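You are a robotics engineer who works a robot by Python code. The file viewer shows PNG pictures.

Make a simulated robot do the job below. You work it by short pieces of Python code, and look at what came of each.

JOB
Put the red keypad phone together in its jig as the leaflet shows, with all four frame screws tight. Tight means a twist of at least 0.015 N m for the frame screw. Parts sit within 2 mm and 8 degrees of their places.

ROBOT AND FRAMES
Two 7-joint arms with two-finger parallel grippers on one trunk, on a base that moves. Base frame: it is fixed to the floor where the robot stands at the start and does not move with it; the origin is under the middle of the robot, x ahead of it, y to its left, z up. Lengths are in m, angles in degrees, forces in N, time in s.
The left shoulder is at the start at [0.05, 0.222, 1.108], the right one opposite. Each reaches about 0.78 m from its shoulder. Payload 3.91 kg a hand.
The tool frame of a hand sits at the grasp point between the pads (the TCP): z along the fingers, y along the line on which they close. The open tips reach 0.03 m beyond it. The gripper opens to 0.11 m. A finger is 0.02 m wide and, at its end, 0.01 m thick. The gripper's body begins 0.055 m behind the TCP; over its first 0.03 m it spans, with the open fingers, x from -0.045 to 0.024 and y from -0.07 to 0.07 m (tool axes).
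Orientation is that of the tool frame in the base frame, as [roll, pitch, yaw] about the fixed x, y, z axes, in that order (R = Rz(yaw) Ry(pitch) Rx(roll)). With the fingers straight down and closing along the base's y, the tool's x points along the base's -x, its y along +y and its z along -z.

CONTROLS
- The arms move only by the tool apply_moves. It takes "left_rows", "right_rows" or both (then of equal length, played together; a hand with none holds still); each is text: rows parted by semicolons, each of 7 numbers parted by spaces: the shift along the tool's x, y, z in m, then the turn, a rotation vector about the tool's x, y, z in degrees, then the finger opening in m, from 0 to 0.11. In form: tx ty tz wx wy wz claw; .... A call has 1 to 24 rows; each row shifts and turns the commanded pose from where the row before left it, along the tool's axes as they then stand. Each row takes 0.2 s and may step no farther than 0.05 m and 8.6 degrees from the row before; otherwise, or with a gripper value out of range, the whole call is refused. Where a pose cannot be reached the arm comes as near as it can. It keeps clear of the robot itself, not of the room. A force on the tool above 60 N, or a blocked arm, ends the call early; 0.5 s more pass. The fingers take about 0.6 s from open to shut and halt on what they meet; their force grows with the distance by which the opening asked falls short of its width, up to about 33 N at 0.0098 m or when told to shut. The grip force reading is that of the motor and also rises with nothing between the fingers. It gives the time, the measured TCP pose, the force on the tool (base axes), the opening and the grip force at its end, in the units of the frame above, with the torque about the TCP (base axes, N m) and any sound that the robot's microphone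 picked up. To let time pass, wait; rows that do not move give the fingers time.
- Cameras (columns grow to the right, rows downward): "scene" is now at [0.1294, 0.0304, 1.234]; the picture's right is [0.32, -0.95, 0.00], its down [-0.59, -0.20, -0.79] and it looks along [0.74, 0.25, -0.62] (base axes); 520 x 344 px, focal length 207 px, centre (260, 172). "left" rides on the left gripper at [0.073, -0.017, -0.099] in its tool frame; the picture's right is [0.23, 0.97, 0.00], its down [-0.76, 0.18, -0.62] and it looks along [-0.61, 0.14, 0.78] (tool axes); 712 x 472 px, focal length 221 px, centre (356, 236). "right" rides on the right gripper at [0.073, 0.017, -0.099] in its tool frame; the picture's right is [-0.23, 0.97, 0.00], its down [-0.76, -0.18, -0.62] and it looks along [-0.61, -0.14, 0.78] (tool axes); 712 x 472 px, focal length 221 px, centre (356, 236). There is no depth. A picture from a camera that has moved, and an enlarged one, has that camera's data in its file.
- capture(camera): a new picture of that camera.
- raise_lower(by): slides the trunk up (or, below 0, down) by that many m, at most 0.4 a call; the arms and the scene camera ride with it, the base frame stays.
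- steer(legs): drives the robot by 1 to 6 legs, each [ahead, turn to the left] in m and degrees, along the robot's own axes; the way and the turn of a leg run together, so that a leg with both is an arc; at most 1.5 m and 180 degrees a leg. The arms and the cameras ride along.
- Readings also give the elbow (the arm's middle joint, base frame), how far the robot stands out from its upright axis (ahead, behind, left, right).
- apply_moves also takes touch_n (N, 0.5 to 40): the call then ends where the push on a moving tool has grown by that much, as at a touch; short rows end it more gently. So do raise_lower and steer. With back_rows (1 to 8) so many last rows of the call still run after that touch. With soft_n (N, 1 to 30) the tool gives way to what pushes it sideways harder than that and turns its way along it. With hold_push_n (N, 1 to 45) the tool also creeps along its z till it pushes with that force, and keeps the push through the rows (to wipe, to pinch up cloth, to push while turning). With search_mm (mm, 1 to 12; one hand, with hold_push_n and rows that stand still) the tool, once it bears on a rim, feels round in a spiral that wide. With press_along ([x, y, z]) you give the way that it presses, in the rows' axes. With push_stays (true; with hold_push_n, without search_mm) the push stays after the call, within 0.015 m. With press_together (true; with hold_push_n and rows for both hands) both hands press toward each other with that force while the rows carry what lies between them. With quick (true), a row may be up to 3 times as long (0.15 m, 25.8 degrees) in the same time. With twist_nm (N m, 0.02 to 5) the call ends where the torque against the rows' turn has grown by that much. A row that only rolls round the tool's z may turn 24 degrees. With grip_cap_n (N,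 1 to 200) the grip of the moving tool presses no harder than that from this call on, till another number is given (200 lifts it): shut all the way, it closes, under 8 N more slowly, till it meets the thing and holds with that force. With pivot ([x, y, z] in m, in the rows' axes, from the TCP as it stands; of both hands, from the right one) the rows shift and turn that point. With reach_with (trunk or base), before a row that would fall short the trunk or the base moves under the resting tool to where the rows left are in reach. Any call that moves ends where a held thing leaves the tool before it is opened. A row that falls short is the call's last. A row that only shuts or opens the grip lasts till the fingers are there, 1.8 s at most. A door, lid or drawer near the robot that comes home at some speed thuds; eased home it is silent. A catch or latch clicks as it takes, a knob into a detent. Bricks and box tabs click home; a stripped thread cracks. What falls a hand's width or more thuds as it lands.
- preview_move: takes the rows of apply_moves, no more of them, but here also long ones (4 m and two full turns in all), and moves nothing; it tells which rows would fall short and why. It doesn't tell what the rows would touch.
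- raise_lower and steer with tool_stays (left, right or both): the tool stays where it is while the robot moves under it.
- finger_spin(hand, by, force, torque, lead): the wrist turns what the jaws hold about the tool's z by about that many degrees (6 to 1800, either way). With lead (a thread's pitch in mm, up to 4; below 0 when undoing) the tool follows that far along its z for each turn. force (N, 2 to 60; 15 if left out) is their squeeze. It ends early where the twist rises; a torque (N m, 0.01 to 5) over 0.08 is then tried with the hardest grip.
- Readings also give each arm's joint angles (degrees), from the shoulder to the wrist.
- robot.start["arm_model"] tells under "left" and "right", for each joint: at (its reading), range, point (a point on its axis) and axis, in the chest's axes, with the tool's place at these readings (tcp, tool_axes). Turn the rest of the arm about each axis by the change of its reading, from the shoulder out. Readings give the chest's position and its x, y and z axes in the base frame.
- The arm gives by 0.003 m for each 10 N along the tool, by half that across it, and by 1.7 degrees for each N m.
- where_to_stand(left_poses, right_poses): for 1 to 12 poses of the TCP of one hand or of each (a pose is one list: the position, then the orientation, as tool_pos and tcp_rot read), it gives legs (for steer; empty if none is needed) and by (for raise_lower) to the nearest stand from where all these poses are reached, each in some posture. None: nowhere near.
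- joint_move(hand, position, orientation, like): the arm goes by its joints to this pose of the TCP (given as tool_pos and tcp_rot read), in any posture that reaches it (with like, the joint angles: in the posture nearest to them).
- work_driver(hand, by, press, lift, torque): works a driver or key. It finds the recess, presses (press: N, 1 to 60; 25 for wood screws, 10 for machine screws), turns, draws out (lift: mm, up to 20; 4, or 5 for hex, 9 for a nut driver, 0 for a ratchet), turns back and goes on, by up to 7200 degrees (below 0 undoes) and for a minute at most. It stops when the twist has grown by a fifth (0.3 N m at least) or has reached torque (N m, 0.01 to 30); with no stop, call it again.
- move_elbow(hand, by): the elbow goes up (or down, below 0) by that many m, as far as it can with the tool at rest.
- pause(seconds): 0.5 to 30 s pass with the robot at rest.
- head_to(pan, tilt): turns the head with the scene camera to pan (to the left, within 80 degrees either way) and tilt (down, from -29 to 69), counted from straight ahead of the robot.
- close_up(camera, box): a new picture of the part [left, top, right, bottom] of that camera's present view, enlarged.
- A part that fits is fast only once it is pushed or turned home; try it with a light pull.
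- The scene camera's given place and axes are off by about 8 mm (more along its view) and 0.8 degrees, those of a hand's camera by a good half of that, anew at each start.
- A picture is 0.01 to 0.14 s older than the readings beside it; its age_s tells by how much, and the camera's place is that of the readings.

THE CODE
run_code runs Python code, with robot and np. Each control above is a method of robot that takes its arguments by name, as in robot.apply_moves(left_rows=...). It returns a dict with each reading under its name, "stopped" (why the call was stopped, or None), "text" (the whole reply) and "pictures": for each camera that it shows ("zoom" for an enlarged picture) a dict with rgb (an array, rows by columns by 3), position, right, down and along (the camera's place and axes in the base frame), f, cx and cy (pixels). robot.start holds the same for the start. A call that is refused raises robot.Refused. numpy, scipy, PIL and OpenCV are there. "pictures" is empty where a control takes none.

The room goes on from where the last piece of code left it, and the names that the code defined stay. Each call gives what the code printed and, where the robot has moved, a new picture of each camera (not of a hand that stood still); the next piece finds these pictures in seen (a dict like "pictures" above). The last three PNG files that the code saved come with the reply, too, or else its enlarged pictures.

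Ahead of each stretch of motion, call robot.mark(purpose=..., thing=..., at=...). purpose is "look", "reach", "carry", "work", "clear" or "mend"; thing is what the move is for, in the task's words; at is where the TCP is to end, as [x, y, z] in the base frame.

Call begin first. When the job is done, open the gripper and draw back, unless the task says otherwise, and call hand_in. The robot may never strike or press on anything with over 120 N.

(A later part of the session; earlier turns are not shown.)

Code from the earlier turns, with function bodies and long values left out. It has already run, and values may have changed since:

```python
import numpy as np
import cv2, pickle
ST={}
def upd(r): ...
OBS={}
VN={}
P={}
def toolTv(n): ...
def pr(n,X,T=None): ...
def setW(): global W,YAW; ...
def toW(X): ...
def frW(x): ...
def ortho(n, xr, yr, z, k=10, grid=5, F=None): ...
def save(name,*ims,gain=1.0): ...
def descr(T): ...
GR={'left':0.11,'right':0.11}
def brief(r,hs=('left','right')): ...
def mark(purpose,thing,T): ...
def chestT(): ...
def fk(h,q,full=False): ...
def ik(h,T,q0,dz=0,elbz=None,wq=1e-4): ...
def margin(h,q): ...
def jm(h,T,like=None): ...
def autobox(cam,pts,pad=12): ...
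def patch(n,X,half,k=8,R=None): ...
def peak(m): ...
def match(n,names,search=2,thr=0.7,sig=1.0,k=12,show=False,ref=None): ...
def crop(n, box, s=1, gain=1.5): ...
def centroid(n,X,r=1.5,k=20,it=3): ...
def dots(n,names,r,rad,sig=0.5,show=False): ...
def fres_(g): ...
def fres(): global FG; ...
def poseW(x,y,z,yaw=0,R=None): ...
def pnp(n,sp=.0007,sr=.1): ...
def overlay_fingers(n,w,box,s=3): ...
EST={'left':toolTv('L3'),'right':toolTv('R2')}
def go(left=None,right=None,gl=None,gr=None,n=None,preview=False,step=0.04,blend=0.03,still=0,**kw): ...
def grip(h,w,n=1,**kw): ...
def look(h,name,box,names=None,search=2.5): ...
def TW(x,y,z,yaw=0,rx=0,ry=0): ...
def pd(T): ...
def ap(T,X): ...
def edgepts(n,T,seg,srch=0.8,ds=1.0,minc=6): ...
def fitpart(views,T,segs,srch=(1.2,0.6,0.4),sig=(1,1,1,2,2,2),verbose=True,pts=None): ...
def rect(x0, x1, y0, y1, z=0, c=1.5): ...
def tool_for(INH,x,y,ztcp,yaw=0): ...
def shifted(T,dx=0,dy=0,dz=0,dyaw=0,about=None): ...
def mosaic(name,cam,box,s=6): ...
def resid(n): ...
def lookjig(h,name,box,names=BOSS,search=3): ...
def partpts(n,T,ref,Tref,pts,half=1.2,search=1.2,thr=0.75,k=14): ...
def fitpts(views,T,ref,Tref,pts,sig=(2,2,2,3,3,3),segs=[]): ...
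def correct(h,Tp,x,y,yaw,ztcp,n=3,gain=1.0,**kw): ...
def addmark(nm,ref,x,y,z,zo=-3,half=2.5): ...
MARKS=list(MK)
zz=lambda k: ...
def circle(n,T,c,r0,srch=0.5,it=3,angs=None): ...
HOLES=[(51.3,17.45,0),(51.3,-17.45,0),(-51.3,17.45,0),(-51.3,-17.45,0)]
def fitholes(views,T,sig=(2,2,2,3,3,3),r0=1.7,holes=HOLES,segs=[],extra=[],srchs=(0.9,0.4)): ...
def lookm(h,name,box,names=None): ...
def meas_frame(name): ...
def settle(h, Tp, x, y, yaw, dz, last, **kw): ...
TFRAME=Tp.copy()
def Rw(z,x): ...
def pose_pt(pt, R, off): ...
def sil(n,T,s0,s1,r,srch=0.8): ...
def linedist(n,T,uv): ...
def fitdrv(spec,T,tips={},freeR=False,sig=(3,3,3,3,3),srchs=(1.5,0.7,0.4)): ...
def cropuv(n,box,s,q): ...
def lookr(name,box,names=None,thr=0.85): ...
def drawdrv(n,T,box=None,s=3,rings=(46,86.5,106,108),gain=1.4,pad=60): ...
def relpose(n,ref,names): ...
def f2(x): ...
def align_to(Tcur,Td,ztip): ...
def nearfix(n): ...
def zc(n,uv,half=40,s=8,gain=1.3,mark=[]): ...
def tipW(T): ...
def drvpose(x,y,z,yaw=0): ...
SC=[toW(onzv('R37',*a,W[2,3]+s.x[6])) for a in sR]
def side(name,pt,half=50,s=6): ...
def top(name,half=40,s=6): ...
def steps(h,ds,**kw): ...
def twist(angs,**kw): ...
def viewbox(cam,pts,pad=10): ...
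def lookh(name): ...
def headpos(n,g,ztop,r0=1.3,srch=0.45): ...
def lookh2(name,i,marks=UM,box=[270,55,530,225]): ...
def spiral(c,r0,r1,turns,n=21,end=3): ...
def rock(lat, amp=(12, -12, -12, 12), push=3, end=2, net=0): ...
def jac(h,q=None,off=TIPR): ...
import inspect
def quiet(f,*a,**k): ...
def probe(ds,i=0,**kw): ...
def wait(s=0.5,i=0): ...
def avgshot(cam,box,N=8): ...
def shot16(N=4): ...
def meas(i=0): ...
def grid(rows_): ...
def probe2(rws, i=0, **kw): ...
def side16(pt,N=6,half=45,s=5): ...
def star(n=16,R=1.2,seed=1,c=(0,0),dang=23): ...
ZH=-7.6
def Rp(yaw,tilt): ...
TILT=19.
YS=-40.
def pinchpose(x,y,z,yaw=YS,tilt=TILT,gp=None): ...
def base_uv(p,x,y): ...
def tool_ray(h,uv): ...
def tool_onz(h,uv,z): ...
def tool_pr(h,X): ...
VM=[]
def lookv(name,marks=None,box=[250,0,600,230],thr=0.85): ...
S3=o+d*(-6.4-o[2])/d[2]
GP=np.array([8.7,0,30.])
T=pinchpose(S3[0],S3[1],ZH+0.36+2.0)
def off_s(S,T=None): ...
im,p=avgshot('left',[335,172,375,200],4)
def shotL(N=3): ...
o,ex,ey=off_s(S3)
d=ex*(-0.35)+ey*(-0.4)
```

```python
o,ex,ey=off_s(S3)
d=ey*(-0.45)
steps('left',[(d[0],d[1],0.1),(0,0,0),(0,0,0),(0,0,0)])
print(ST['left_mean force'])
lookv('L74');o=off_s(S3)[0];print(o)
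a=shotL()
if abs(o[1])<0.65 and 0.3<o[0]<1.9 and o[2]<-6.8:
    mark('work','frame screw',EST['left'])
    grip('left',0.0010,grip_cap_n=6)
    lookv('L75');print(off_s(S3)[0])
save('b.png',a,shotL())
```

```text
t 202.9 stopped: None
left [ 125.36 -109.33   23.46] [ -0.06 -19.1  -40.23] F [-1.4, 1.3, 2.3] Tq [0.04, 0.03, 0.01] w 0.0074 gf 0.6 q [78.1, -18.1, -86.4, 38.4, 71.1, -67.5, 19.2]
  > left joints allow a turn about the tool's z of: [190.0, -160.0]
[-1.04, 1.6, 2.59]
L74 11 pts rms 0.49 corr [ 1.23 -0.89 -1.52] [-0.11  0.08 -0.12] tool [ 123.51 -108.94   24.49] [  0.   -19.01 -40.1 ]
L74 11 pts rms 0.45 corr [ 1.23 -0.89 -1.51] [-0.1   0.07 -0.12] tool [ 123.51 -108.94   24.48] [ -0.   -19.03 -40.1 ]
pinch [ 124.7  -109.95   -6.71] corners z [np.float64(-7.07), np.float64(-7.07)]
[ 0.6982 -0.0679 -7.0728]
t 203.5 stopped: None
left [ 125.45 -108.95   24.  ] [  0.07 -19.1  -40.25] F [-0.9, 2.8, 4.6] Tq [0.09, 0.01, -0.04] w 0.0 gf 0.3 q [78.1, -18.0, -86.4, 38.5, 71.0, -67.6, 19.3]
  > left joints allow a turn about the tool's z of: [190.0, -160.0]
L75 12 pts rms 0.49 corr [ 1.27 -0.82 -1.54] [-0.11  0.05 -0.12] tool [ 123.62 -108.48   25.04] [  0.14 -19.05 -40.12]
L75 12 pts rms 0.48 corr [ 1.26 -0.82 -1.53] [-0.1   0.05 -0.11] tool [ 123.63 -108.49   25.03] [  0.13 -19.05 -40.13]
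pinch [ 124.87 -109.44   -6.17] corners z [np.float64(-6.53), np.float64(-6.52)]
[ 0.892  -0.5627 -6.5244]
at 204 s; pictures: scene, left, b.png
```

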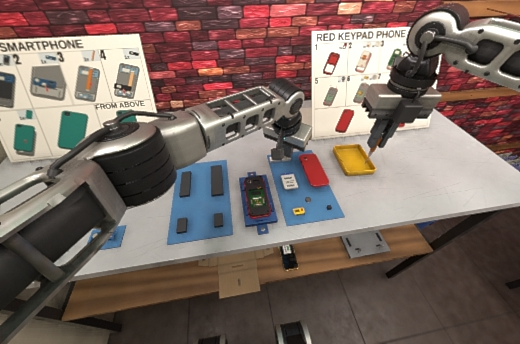

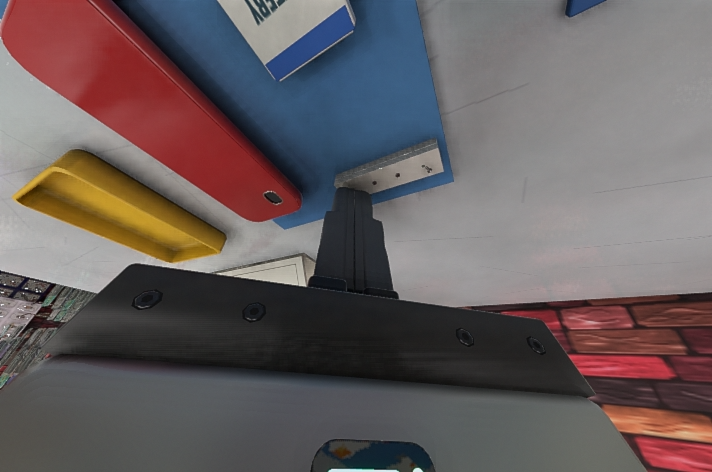

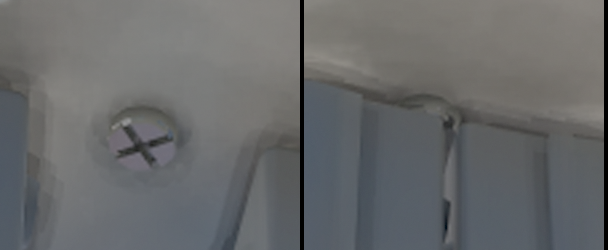

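```python
mark('mend','frame screw',EST['left'])
steps('left',[(0,0,1.5),(0,0,1.5),(0,0,0)])
ims=[shotL()]
def gq(w,**kw):
    r=quiet(grip,'left',w,**kw);print('ask',w,'t',r['t'],'w',r['left_grip_width'],'gf',r['left_grip_force'],'F',r['left_wrist_force'],r['stopped']);return r
gq(0.0060,grip_cap_n=200);ims.append(shotL())
gq(0.0022);ims.append(shotL())
save('b.png',*ims)
```

```text
t 204.3 stopped: None
left [ 125.17 -108.94   24.33] [ -0.05 -19.03 -40.31] F [-0.4, 0.2, -0.7] Tq [0.02, 0.02, 0.0] w 0.0 gf 0.1 q [78.2, -18.0, -86.3, 38.8, 71.0, -67.7, 19.4]
  > left joints allow a turn about the tool's z of: [190.0, -160.0]
ask 0.006 t 204.9 w 0.006 gf 0.1 F [0.9, -0.6, 0.6] None
ask 0.0022 t 205.5 w 0.0079 gf 0.1 F [-0.5, 0.5, -0.2] None
at 206 s; pictures: scene, left, b.png
```

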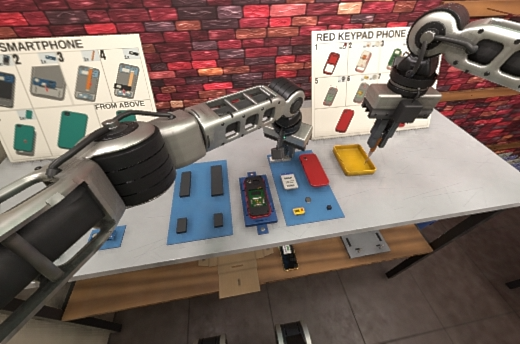

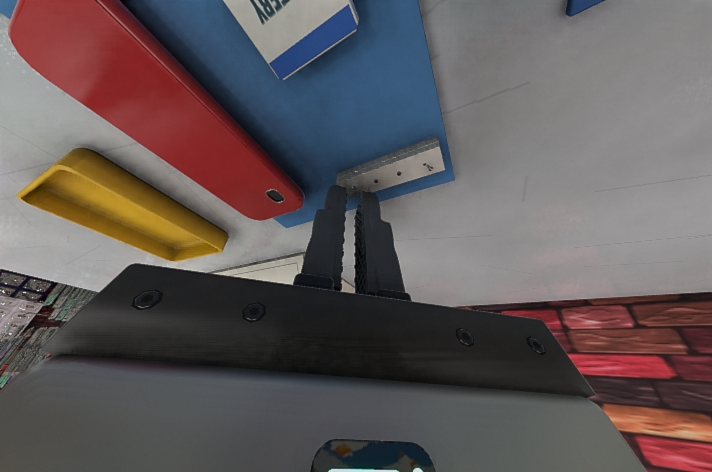

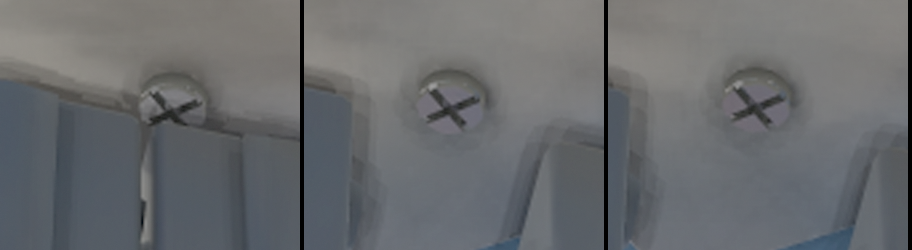

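```python
r=upd(robot.pause(seconds=0.6));print(r['t'],r['left_grip_width'],r['left_grip_force'])
save('b.png',shotL())
```

```text
206.1 0.0025 0.1
at 206 s; pictures: scene, left, b.png
```

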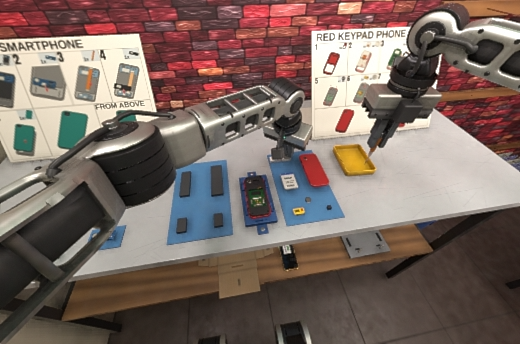

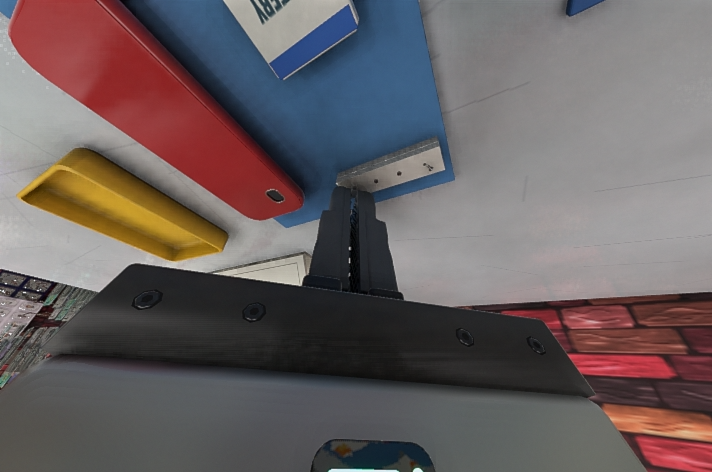

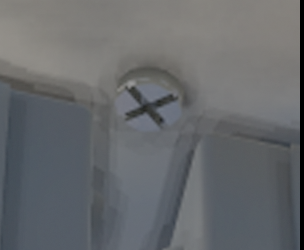

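```python
r=gq(0.0016,n=5) if 0 else None
r=upd(robot.apply_moves(left_rows='; '.join(['0 0 0 0 0 0 0.0016']*5)));GR['left']=0.0016;print(r['t'],r['left_grip_width'],r['left_grip_force'],r['left_wrist_force'])
a=shotL();lookv('L76');print(off_s(S3)[0])
save('b.png',a)
```

```text
207.3 0.0 25.6 [0.5, 1.2, 0.2]
L76 12 pts rms 0.32 corr [-0.   -1.96 -1.26] [-0.11  0.07 -0.15] tool [ 123.09 -109.15   26.66] [  0.01 -19.03 -40.13]
L76 12 pts rms 0.30 corr [-0.01 -1.96 -1.24] [-0.11  0.08 -0.15] tool [ 123.1  -109.16   26.64] [  0.01 -19.03 -40.13]
pinch [ 124.3  -110.15   -4.56] corners z [np.float64(-4.92), np.float64(-4.91)]
[ 0.8763  0.3523 -4.9151]
at 207 s; pictures: scene, b.png
```

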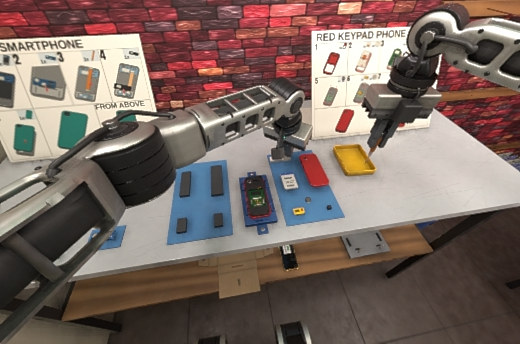

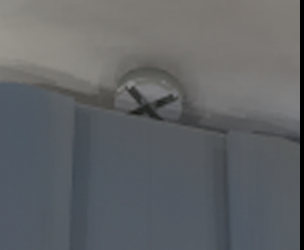

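```python
def gset(w,n=5,h='left',**kw):
    r=upd(robot.apply_moves(**{h+'_rows':'; '.join(['0 0 0 0 0 0 %.5f'%w]*n)},**kw));GR[h]=w;print('ask',w,'t',r['t'],'w',r[h+'_grip_width'],'gf',r[h+'_grip_force'],'F',r.get(h+'_mean force'),r['stopped']);return r
gset(0.00202,6)
a=shotL()
save('b.png',a)
```

```text
ask 0.00202 t 208.6 w 0.0 gf 25.8 F [0.13, 0.06, 0.16] None
at 209 s; pictures: scene, b.png
```

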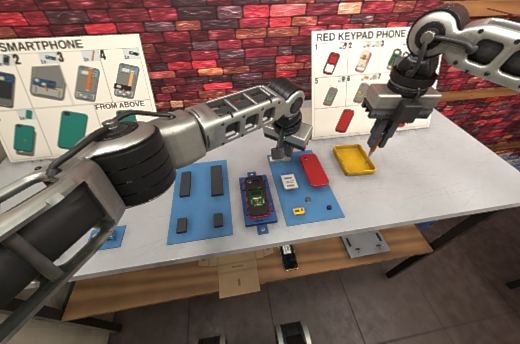

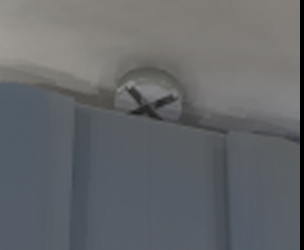

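```python
o,ex,ey=off_s(S3)
d=ex*(-0.3)+ey*(0.25)
mark('reach','frame screw',shifted(EST['left'],d[0],d[1],-2.2))
GR['left']=0.0075
steps('left',[(0,0,0),(0,0,0),(d[0]/2,d[1]/2,-1.1),(d[0]/2,d[1]/2,-1.1),(0,0,0),(0,0,0),(0,0,0)])
print(ST['left_mean force'])
lookv('L77');print(off_s(S3)[0])
save('b.png',shotL())
```

```text
t 210.4 stopped: None
left [ 124.16 -109.65   23.79] [  0.05 -19.04 -40.28] F [0.3, 0.9, 0.5] Tq [0.0, -0.04, -0.02] w 0.0081 gf 0.0 q [78.0, -18.0, -86.3, 38.7, 70.9, -67.5, 19.3]
  > left joints allow a turn about the tool's z of: [190.0, -160.0]
[0.01, 0.15, 1.13]
L77 11 pts rms 0.45 corr [ 0.75 -0.09 -0.99] [-0.02  0.01 -0.14] tool [ 123.32 -109.05   24.48] [  0.02 -19.03 -40.14]
L77 11 pts rms 0.42 corr [ 0.75 -0.08 -0.98] [-0.02  0.01 -0.14] tool [ 123.33 -109.05   24.47] [  0.02 -19.03 -40.13]
pinch [ 124.53 -110.04   -6.73] corners z [np.float64(-7.09), np.float64(-7.09)]
[ 0.7737  0.1189 -7.0907]
at 210 s; pictures: scene, left, b.png
```

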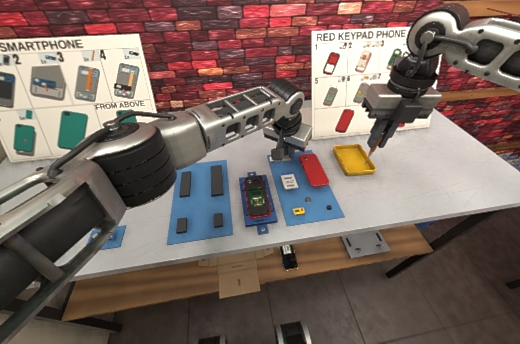

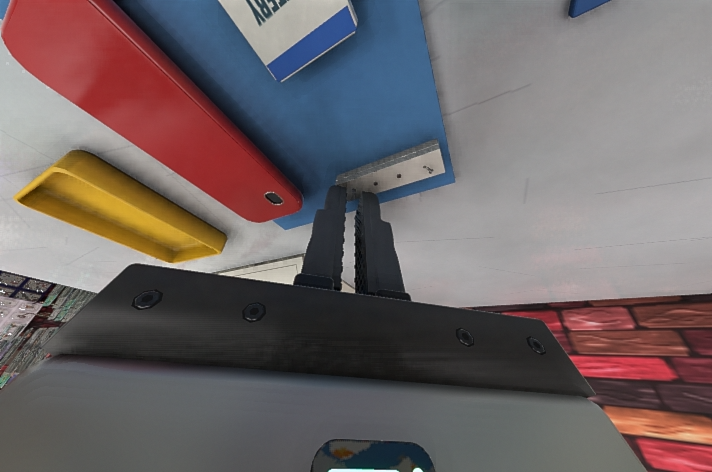

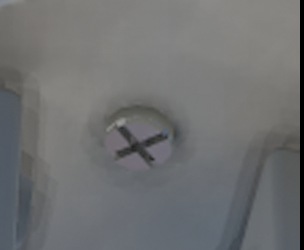

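```python
mark('work','frame screw',EST['left'])
gset(0.0022,5)
a=shotL();lookv('L78');print(off_s(S3)[0])
save('b.png',cv2.resize(a,None,fx=2,fy=2,interpolation=cv2.INTER_CUBIC))
```

```text
ask 0.0022 t 212.0 w 0.002 gf 2.4 F [0.12, 0.36, 2.32] None
L78 11 pts rms 0.41 corr [ 0.79 -0.11 -0.97] [-0.03 -0.01 -0.14] tool [ 123.24 -109.07   24.47] [  0.04 -19.11 -40.15]
L78 11 pts rms 0.38 corr [ 0.8  -0.1  -0.98] [-0.02 -0.   -0.14] tool [ 123.24 -109.06   24.47] [  0.04 -19.11 -40.15]
pinch [ 124.48 -110.08   -6.72] corners z [np.float64(-7.08), np.float64(-7.08)]
[ 0.7862  0.1731 -7.0822]
at 212 s; pictures: scene, left, b.png
```

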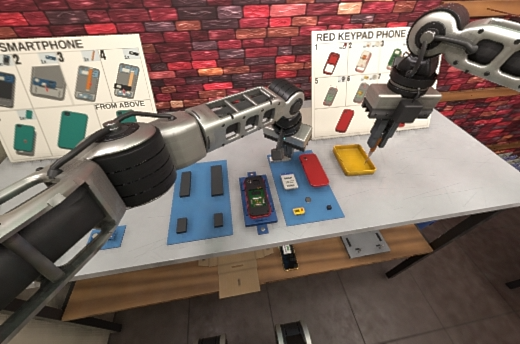

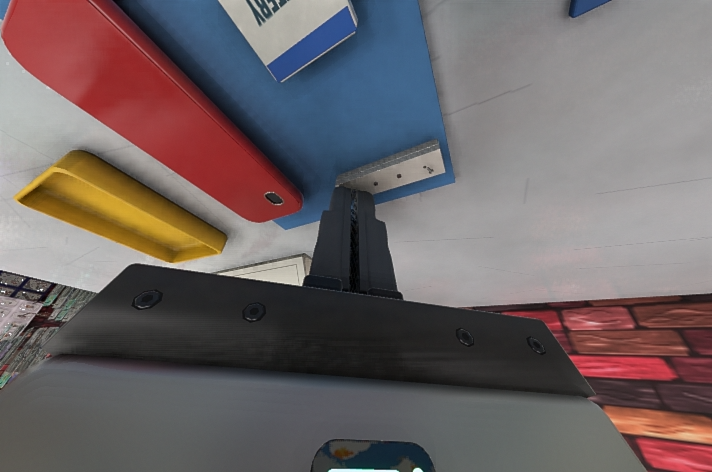

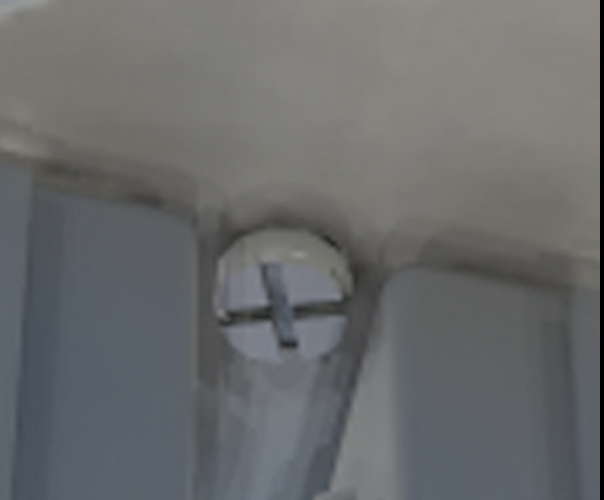

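```python
mark('carry','frame screw',pinchpose(51.3,-17.45,6.5))
steps('left',[(0,0,0.8),(0,0,1.2),(0,0,1.6),(0,0,2.5),(0,0,3),(0,0,1.5)])
a=shotL();lookv('L79');print(off_s(S3)[0])
save('b.png',cv2.resize(a,None,fx=2,fy=2,interpolation=cv2.INTER_CUBIC))
```

```text
t 213.6 stopped: None
left [ 125.88 -109.16   34.21] [ -0.01 -19.12 -40.25] F [0.9, 0.4, -0.6] Tq [0.01, 0.0, -0.01] w 0.002 gf 2.8 q [79.0, -17.6, -85.6, 39.7, 71.0, -68.7, 19.6]
  > left joints allow a turn about the tool's z of: [190.0, -160.0]
L79 12 pts rms 0.89 corr [ 1.68 -1.21 -1.17] [-0.11  0.07 -0.13] tool [ 123.6  -108.82   34.77] [  0.05 -19.05 -40.11]
L79 12 pts rms 0.83 corr [ 1.68 -1.21 -1.18] [-0.1   0.06 -0.13] tool [ 123.6  -108.81   34.77] [  0.05 -19.06 -40.11]
pinch [ 124.82 -109.8     3.58] corners z [np.float64(3.22), np.float64(3.22)]
[ 0.7044 -0.2506  3.2175]
at 214 s; pictures: scene, left, b.png
```

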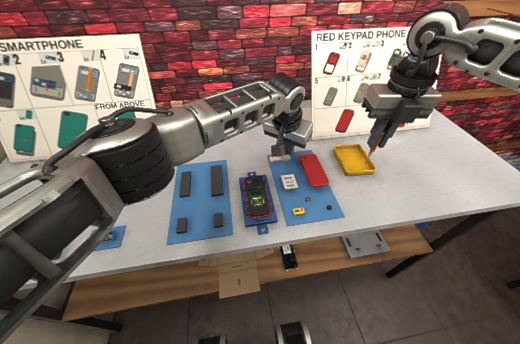

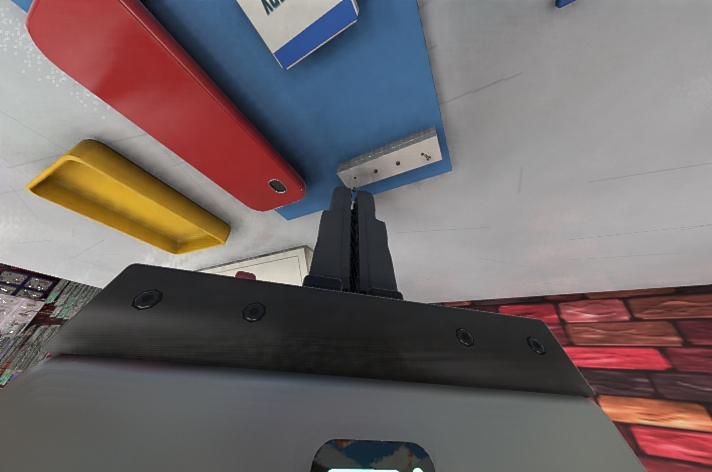

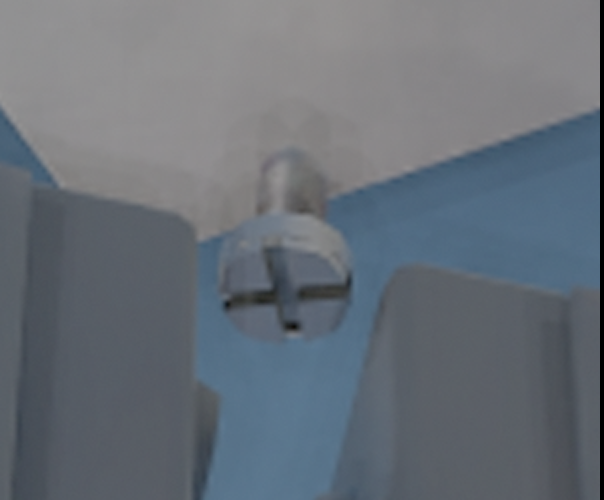

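```python
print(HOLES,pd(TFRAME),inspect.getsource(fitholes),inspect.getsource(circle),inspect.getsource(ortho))
HP=[toW(ap(TFRAME,[x,y,0])) for x,y in[(51.3,-17.45),(51.3,17.45),(-51.3,17.45),(-51.3,-17.45)]];print(HP)
ZF=5.73
GS=np.array([9.3,0,29.7])  # head centre in the tool frame
T=pinchpose(HP[0][0],HP[0][1],ZF+6.5,gp=GS)
go(left=[shifted(EST['left'],-6,8,12),shifted(T,5,-6,5),T],step=0.025,blend=0.012)
a=shotL();save('b.png',cv2.resize(a,None,fx=2,fy=2,interpolation=cv2.INTER_CUBIC))
im,p=avgshot('left',[300,120,420,200],4);save('a.png',im.astype(np.uint8),gain=2)
```

```text
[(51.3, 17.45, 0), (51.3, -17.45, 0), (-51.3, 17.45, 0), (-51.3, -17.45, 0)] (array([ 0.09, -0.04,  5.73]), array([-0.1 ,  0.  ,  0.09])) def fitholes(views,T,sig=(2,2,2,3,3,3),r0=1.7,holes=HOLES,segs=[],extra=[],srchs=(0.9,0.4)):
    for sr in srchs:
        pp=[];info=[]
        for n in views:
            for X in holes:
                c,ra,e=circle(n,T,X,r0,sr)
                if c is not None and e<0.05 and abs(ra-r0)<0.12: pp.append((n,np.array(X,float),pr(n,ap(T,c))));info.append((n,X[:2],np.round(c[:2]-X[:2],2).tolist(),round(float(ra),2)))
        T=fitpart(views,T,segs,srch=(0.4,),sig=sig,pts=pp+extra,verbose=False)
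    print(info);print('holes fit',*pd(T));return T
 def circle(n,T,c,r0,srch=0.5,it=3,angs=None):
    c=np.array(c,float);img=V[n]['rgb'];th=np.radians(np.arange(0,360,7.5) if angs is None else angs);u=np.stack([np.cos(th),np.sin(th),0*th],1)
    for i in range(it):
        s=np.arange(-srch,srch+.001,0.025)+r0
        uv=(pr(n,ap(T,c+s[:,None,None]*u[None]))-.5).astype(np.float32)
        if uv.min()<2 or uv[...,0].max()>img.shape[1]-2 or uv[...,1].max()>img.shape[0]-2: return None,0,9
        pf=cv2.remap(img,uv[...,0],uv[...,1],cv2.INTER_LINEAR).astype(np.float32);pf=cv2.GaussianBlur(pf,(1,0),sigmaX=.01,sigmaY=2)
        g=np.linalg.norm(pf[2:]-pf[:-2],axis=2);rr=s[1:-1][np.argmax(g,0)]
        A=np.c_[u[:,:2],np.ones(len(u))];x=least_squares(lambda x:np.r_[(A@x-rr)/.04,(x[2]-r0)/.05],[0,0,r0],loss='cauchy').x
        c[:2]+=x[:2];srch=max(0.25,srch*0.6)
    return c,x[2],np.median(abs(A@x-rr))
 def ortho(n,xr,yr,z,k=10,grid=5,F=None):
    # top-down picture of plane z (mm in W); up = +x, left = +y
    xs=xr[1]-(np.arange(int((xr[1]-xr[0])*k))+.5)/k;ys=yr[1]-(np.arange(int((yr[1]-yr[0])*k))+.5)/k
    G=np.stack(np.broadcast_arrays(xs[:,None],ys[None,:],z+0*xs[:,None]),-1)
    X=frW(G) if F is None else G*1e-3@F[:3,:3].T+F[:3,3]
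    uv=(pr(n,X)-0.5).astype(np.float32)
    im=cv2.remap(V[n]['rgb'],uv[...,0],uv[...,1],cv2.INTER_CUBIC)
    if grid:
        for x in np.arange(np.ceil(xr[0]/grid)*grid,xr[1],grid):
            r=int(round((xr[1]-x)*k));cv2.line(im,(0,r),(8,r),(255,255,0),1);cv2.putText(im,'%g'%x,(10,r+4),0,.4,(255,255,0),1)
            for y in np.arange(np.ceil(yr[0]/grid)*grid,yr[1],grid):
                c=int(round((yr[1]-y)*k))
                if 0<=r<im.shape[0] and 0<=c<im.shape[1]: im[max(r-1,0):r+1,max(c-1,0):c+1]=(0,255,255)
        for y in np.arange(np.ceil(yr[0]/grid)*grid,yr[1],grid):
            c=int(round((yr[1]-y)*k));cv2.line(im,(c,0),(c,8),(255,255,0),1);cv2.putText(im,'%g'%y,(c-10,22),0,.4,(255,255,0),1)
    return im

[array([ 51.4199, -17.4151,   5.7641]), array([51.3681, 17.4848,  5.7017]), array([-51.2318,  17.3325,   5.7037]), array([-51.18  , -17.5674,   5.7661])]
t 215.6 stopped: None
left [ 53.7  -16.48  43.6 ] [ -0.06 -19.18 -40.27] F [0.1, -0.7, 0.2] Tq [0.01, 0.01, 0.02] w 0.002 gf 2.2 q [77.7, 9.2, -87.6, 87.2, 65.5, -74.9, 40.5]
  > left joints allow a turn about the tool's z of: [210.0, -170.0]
at 216 s; pictures: scene, left, b.png, a.png
```

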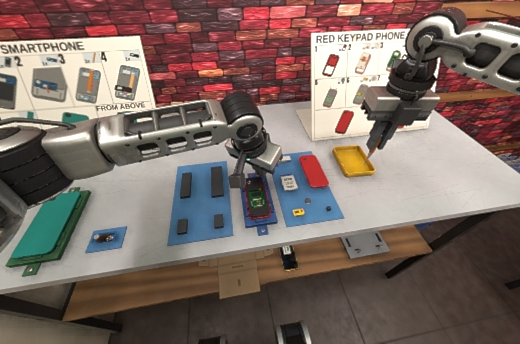

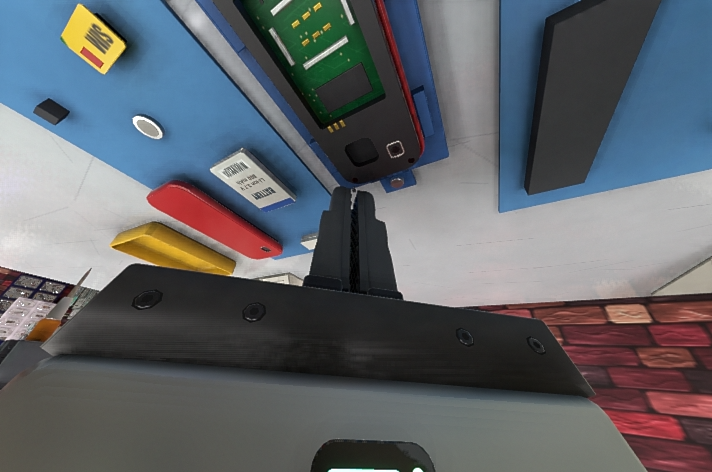

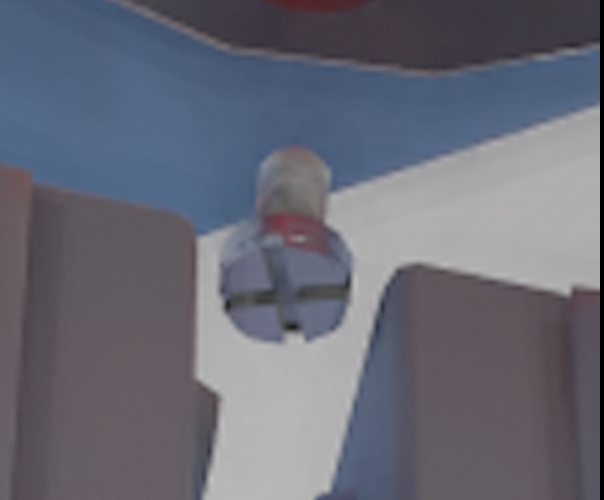

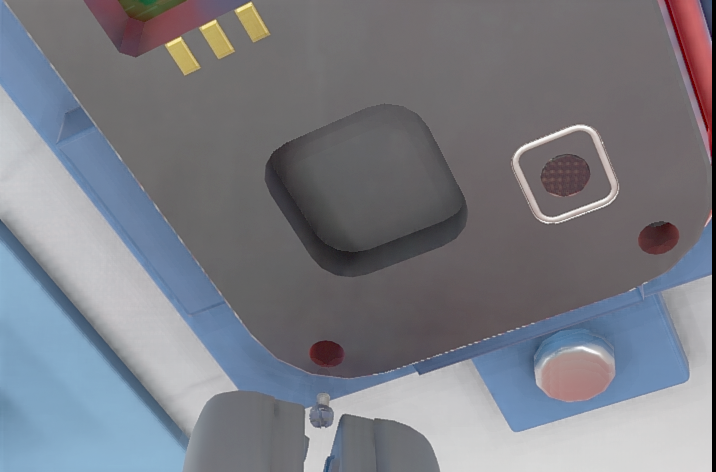

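```python
BOXJ=[200,0,480,215]
def holeobs(n,idx,srch=1.2):
    out=[]
    for i in idx:
        c,ra,e=circle(n,W,HP[i],1.83,srch,4)
        if c is None: continue
        out.append((i,np.round(c-HP[i],2),round(ra,2),round(e,3)))
        if e<0.06: P['H%d'%i]=frW(HP[i]);OBS[(n,'H%d'%i)]=(*pr(n,frW(c)),0.4)
    return out
def lookj(name,idx,marks,box=BOXJ,thr=0.85):
    mosaic(name,'left',box);VN[name]=np.zeros(6)
    m=match(name,marks,search=3.5,thr=thr,sig=0.8);pnp(name,sp=.003,sr=.15)
    m=match(name,marks,search=0.7,thr=thr,sig=0.8);print([k[0] for k in m],holeobs(name,idx,0.6));pnp(name,sp=.003,sr=.15);EST['left']=toolTv(name)
    print('corner',np.round(toW(ap(EST['left'],[9.8,0,30])),2))
lookj('L80',[0,1],MARKS+['g4','g5','g7','g8','g9','g10','g11'])
print(holeobs('L80',[0,1],0.4))
save('a.png',ortho('L80',(10,65),(-28,28),ZF,k=12,grid=5),gain=2)
```

```text
L80 12 pts rms 3.54 corr [ 0.41 -1.76 -0.41] [-0.07 -0.16 -0.  ] tool [ 52.16 -17.49  43.86] [  0.01 -19.34 -40.27]
['j2', 'j12', 'j13', 'ba0', 'ba1', 'ba2', 'ba3', 'ba4', 'g7', 'g8', 'g11'] [(0, array([ 0.01, -0.08,  0.  ]), np.float64(1.84), np.float64(0.036)), (1, array([ 0.03, -0.12,  0.  ]), np.float64(1.85), np.float64(0.022))]
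L80 13 pts rms 0.60 corr [ 0.49 -1.66 -0.43] [-0.01 -0.19  0.01] tool [ 52.17 -17.36  43.85] [ -0.05 -19.37 -40.28]
corner [ 52.69 -17.83  12.3 ]
[(0, array([0.  , 0.02, 0.  ]), np.float64(1.84), np.float64(0.025)), (1, array([ 0.01, -0.02,  0.  ]), np.float64(1.85), np.float64(0.02))]
at 216 s; pictures: a.png
```

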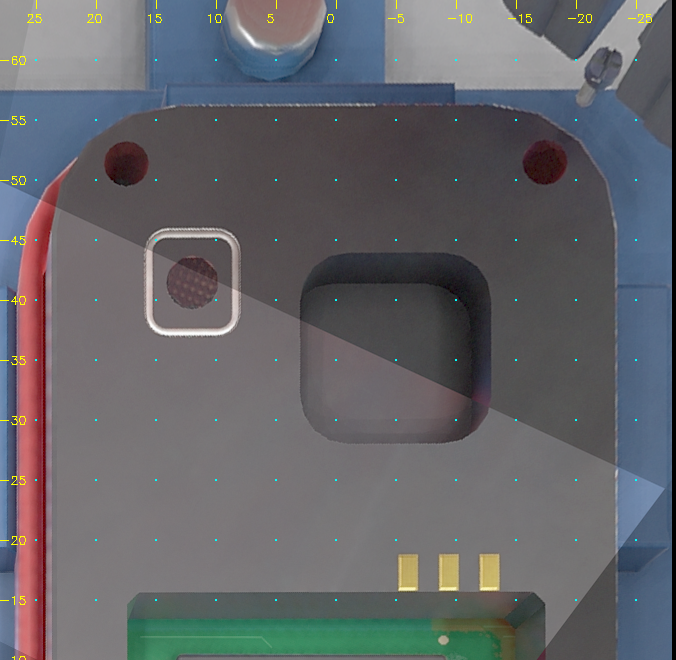

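```python
JM=[]
for i,(x,y,z,hf) in enumerate([(17.3,-6,ZF,2.2),(17.3,-12.8,ZF,2.2),(38,14.8,ZF+.3,2.2),(45,9,ZF+.3,2.2),(41.5,12,ZF,2.6),(51.37,17.48,ZF,2.5),(15,-16.5,ZF,2.2),(29,-11.5,ZF,2.5)]):
    addmark('w%d'%i,'L80',x,y,z,zo=z,half=hf);JM.append('w%d'%i)
JM+=['j2','ba0','ba1','ba2','ba3','ba4','g7']
def off_h(H,d0=0.55):
    o,ex,ey=off_s(H);return np.array([o[0]-d0,o[1],o[2]-ZF-0.52]),ex,ey   # hole minus head: inward (-x), +y; height to touch
def to_hole(H,dz,gain=1.0,d0=0.55,n=2,still=2):
    o,ex,ey=off_h(H,d0);d=(-ex*o[0]+ey*o[1])*gain
    return steps('left',[(d[0]/n,d[1]/n,dz/n)]*n+[(0,0,0)]*still)
print(off_h(HP[0])[0])
to_hole(HP[0],-1.8,gain=0.85)
lookj('L81',[0,1],JM);print(off_h(HP[0])[0])
save('b.png',cv2.resize(shotL(),None,fx=2,fy=2,interpolation=cv2.INTER_CUBIC))
```

```text
[-1.7871 -0.503   6.0519]
t 216.4 stopped: None
left [ 52.37 -15.52  42.06] [  0.07 -19.14 -40.24] F [0.7, 0.1, 0.0] Tq [0.04, -0.03, -0.01] w 0.002 gf 2.2 q [77.5, 9.3, -87.7, 87.5, 65.3, -74.9, 40.7]
  > left joints allow a turn about the tool's z of: [210.0, -170.0]
L81 14 pts rms 0.44 corr [ 0.46 -2.57 -0.18] [ 0.15 -0.15  0.07] tool [ 50.33 -17.16  42.08] [ -0.06 -19.28 -40.32]
['w0', 'w1', 'w2', 'w3', 'w5', 'w6', 'w7', 'j2', 'ba0', 'ba1', 'ba2', 'ba3', 'ba4', 'g7'] [(0, array([-0.01,  0.01,  0.  ]), np.float64(1.85), np.float64(0.019)), (1, array([-0.01, -0.05,  0.  ]), np.float64(1.85), np.float64(0.017))]
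L81 16 pts rms 0.47 corr [ 0.48 -2.57 -0.23] [ 0.14 -0.14  0.06] tool [ 50.31 -17.14  42.12] [ -0.05 -19.27 -40.31]
corner [ 50.79 -17.58  10.57]
[-0.1776  0.5374  4.3158]
at 216 s; pictures: scene, b.png
```

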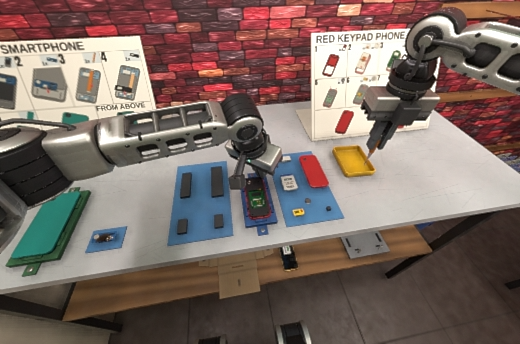

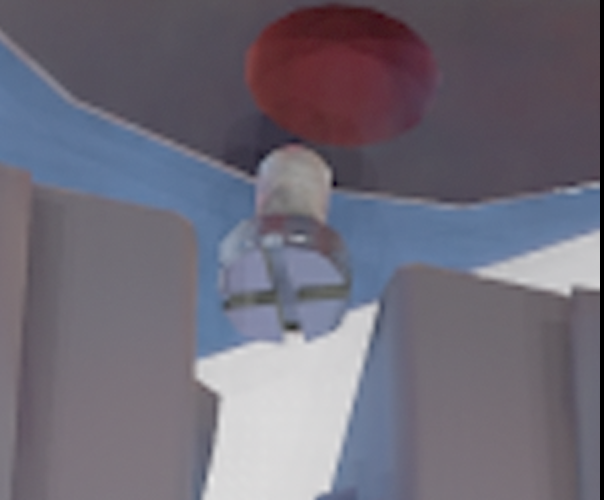

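```python
to_hole(HP[0],-3.2,gain=0.7,n=3)
print(ST['left_mean force'])
lookj('L82',[1],JM);print(off_h(HP[0])[0])
save('b.png',cv2.resize(shotL(),None,fx=2,fy=2,interpolation=cv2.INTER_CUBIC))
```

```text
t 217.5 stopped: None
left [ 52.68 -15.68  36.22] [ -0.03 -19.13 -40.24] F [-0.7, -1.1, -0.5] Tq [-0.01, -0.03, 0.0] w 0.002 gf 2.5 q [77.1, 9.4, -88.0, 87.4, 64.9, -74.5, 40.6]
  > left joints allow a turn about the tool's z of: [220.0, -170.0]
[0.2, -0.19, 0.06]
L82 13 pts rms 0.56 corr [ 0.69 -1.59 -1.99] [ 0.04 -0.1   0.04] tool [ 50.66 -16.05  37.88] [ -0.06 -19.23 -40.28]
['w0', 'w1', 'w2', 'w3', 'w5', 'w6', 'w7', 'j2', 'ba0', 'ba1', 'ba2', 'ba3', 'ba4'] [(1, array([ 0.  , -0.05,  0.  ]), np.float64(1.85), np.float64(0.013))]
L82 14 pts rms 0.57 corr [ 0.69 -1.57 -1.99] [ 0.06 -0.07  0.04] tool [ 50.67 -16.04  37.88] [ -0.07 -19.2  -40.28]
corner [ 51.12 -16.46   6.32]
[ 0.2974 -0.5303  0.0726]
at 218 s; pictures: scene, left, b.png
```

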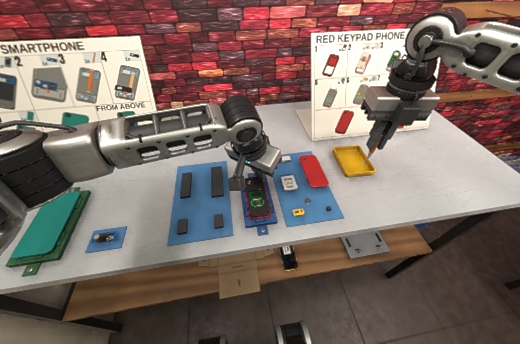

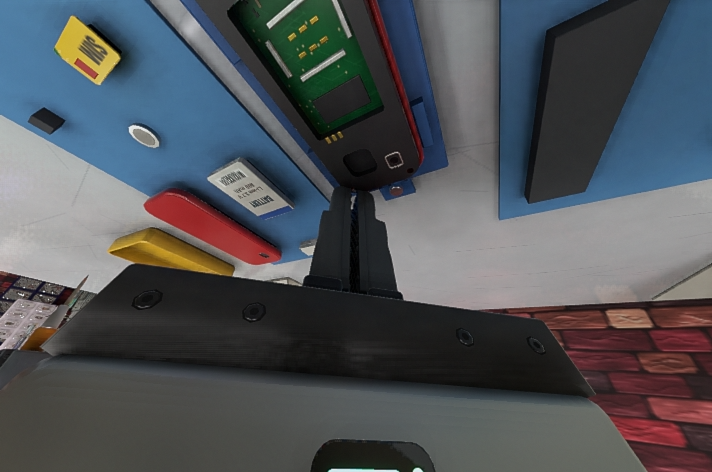

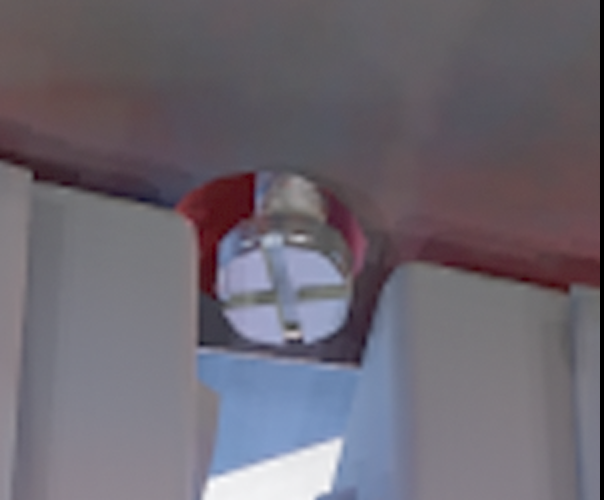

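```python
mark('clear','frame screw',EST['left'])
gset(0.0075,2)
a=cv2.resize(shotL(),None,fx=2,fy=2,interpolation=cv2.INTER_CUBIC);save('b.png',a);print(ST['text'][-300:])
```

```text
ask 0.0075 t 218.3 w 0.0083 gf 0.2 F [0.18, -0.23, -0.36] None
170.0]
trunk travel left (down, up): [-0.349, 0.134]
robot x, y, heading: [0.2755, 0.0435, 17.7]
stands out: [0.541, 0.293, 0.305, 0.542]
chest position: [0.2754, 0.0427, 1.1097]
chest axes: [[0.9523, 0.3051, 0.0], [-0.3051, 0.9523, 0.0], [0.0, 0.0, 1.0]]
head pan, tilt: [-8.0, 48.0]
stops so far: 1
at 218 s; pictures: scene, left, b.png
```

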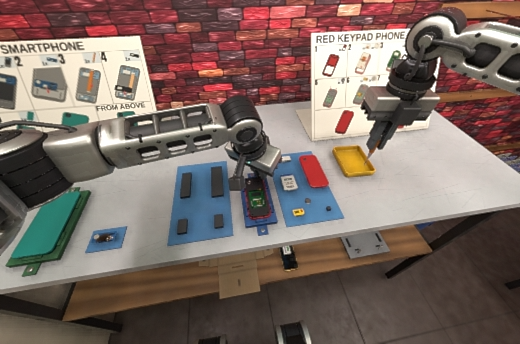

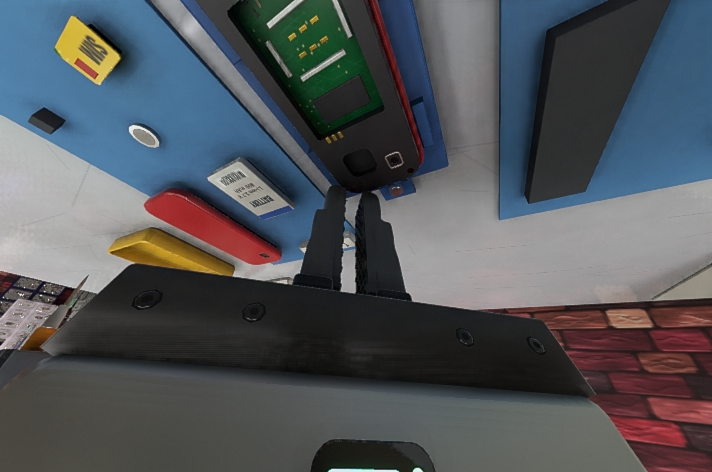

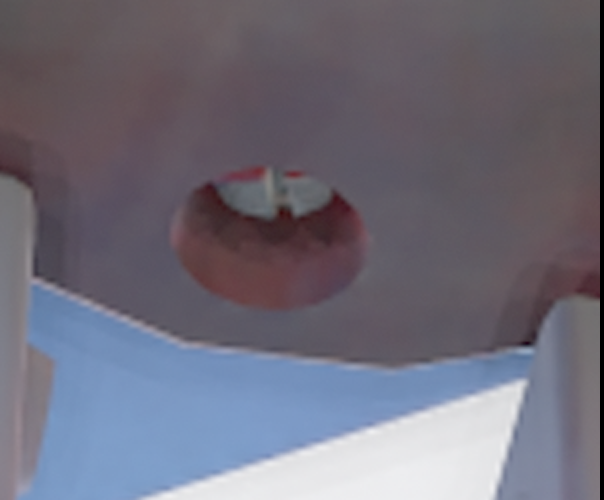

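```python
def SP(i): return np.array([SC[i][0]-0.17,SC[i][1]+0.12,-6.4])
def cornerpose(x,y,z,yaw=YS,tilt=TILT): return pinchpose(x,y,z,yaw,tilt,gp=np.array([9.8,0,30]))
EXW=np.array([-np.cos(np.radians(YS)),-np.sin(np.radians(YS))])
ZT=-7.08
def goto_screw(i):
    c=SP(i)[:2]+0.7*EXW;T=cornerpose(c[0],c[1],ZT+2.6)
    mark('reach','frame screw',shifted(T,0,0,-2.6))
    A=EST['left'];zA=toW(ap(A,[9.8,0,30]))[2]
    go(left=[shifted(A,1,-1,8),shifted(T,-12,12,19),shifted(T,-1.5,1.5,5),T],step=0.035,blend=0.012)
def to_screw(S,dz,gain=1.0,d0=0.7,n=2,still=3):
    o,ex,ey=off_s(S);d=(ex*(d0-o[0])+ey*o[1])*gain
    r=quiet(steps,'left',[(d[0]/n,d[1]/n,dz/n)]*n+[(0,0,0)]*still);print('t',r['t'],'cmd',np.round(d,2),dz,'F',r.get('left_mean force'),r['left_grip_width'],r['left_grip_force'])
goto_screw(2)
VM2=[v for v in VM if v not in('v11',)]
quiet(lookv,'L83',VM2);print(off_s(SP(2))[0])
save('b.png',shotL())
```

```text
t 219.9 stopped: None
left [125.24 -93.07  24.65] [ -0.08 -18.76 -39.83] F [0.2, 0.1, -1.3] Tq [0.03, 0.01, 0.01] w 0.0083 gf 0.0 q [76.9, -14.0, -84.9, 44.3, 68.6, -69.0, 21.1]
  > left joints allow a turn about the tool's z of: [190.0, -150.0]
[ 2.1735 -0.7703 -5.457 ]
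at 220 s; pictures: scene, left, b.png
```

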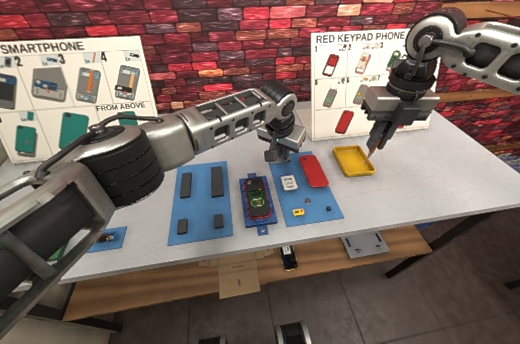

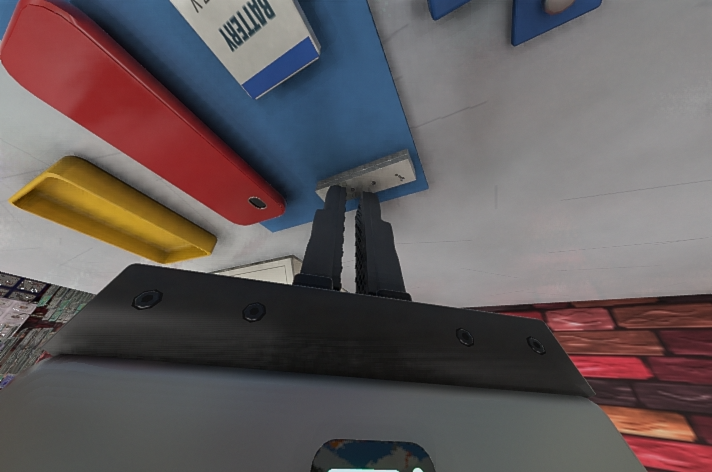

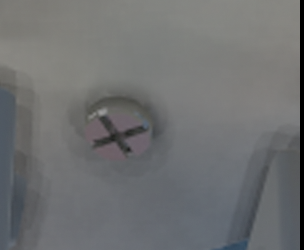

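```python
to_screw(SP(2),-1.9,gain=0.9)
quiet(lookv,'L84',VM2);o=off_s(SP(2))[0];print(o)
save('b.png',shotL())
```

```text
t 220.9 cmd [ 0.58 -1.38] -1.9 F [0.26, -0.06, -0.28] 0.0083 0.1
[ 0.8461 -0.1787 -7.2505]
at 221 s; pictures: scene, b.png
```

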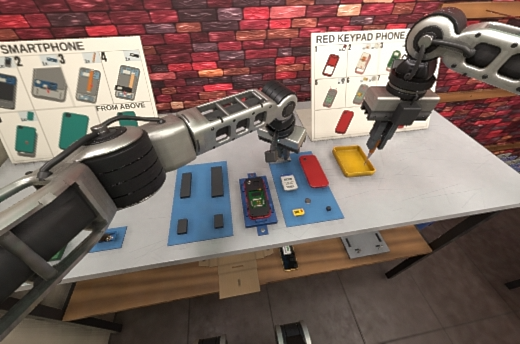

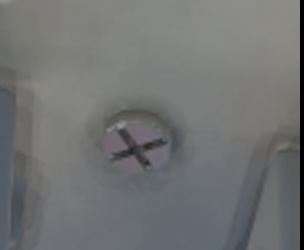

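```python
def pinch_lift(dz0=0):
    mark('work','frame screw',EST['left'])
    if dz0: quiet(steps,'left',[(0,0,dz0)])
    r=gset(0.0022,4);a=shotL()
    if r['left_grip_force']>0.8:
        quiet(steps,'left',[(0,0,0.9),(0,0,1.3),(0,0,1.8),(0,0,2.6),(0,0,3),(0,0,1.5)]);print(ST['t'],ST['left_grip_width'],ST['left_grip_force'])
    save('b.png',a,shotL())
pinch_lift(-0.3)
```

```text
ask 0.0022 t 222.7 w 0.003 gf 0.7 F [-0.04, 0.28, 0.11] None
at 223 s; pictures: scene, left, b.png
```

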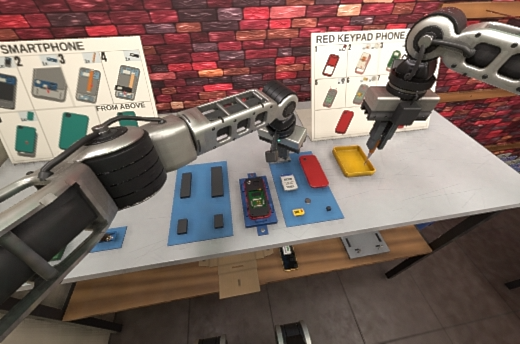

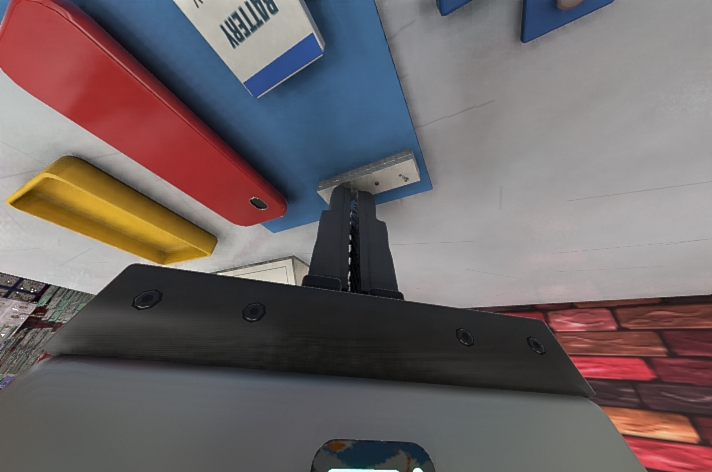

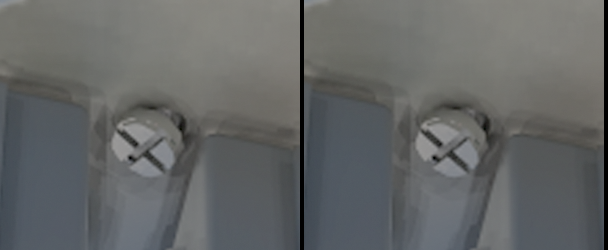

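```python
quiet(lookv,'L85',VM2);o=off_s(SP(2))[0];print(o)
a=shotL(6);save('b.png',cv2.resize(a[70:220,60:240],None,fx=4,fy=4,interpolation=cv2.INTER_CUBIC))
```

```text
[ 0.3409  0.7487 -7.2222]
at 223 s; pictures: b.png
```

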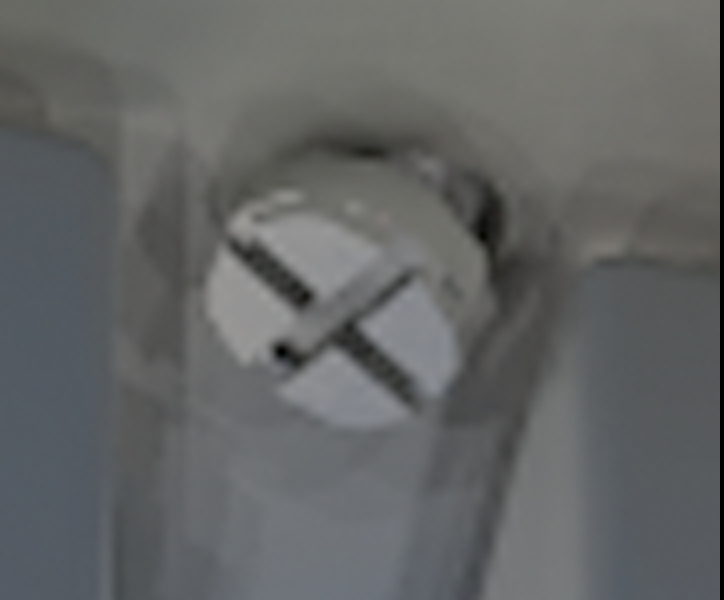

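```python
mark('mend','frame screw',EST['left'])
gset(0.0075,2)
quiet(lookv,'L86',VM2);o=off_s(SP(2))[0];print(o);a=shotL()
if abs(o[1])>0.3:
    to_screw(SP(2),0,gain=0.6,n=1,still=4)
    quiet(lookv,'L86',VM2);o=off_s(SP(2))[0];print(o)
save('b.png',a,shotL())
```

```text
ask 0.0075 t 223.5 w 0.0079 gf 0.2 F [0.01, 0.12, 0.22] None
[ 0.3293  0.7763 -7.2328]
t 224.6 cmd [0.13 0.5 ] 0 F [0.16, 0.0, 0.26] 0.0079 0.1
[ 0.3338  0.7378 -7.2545]
at 225 s; pictures: scene, left, b.png
```

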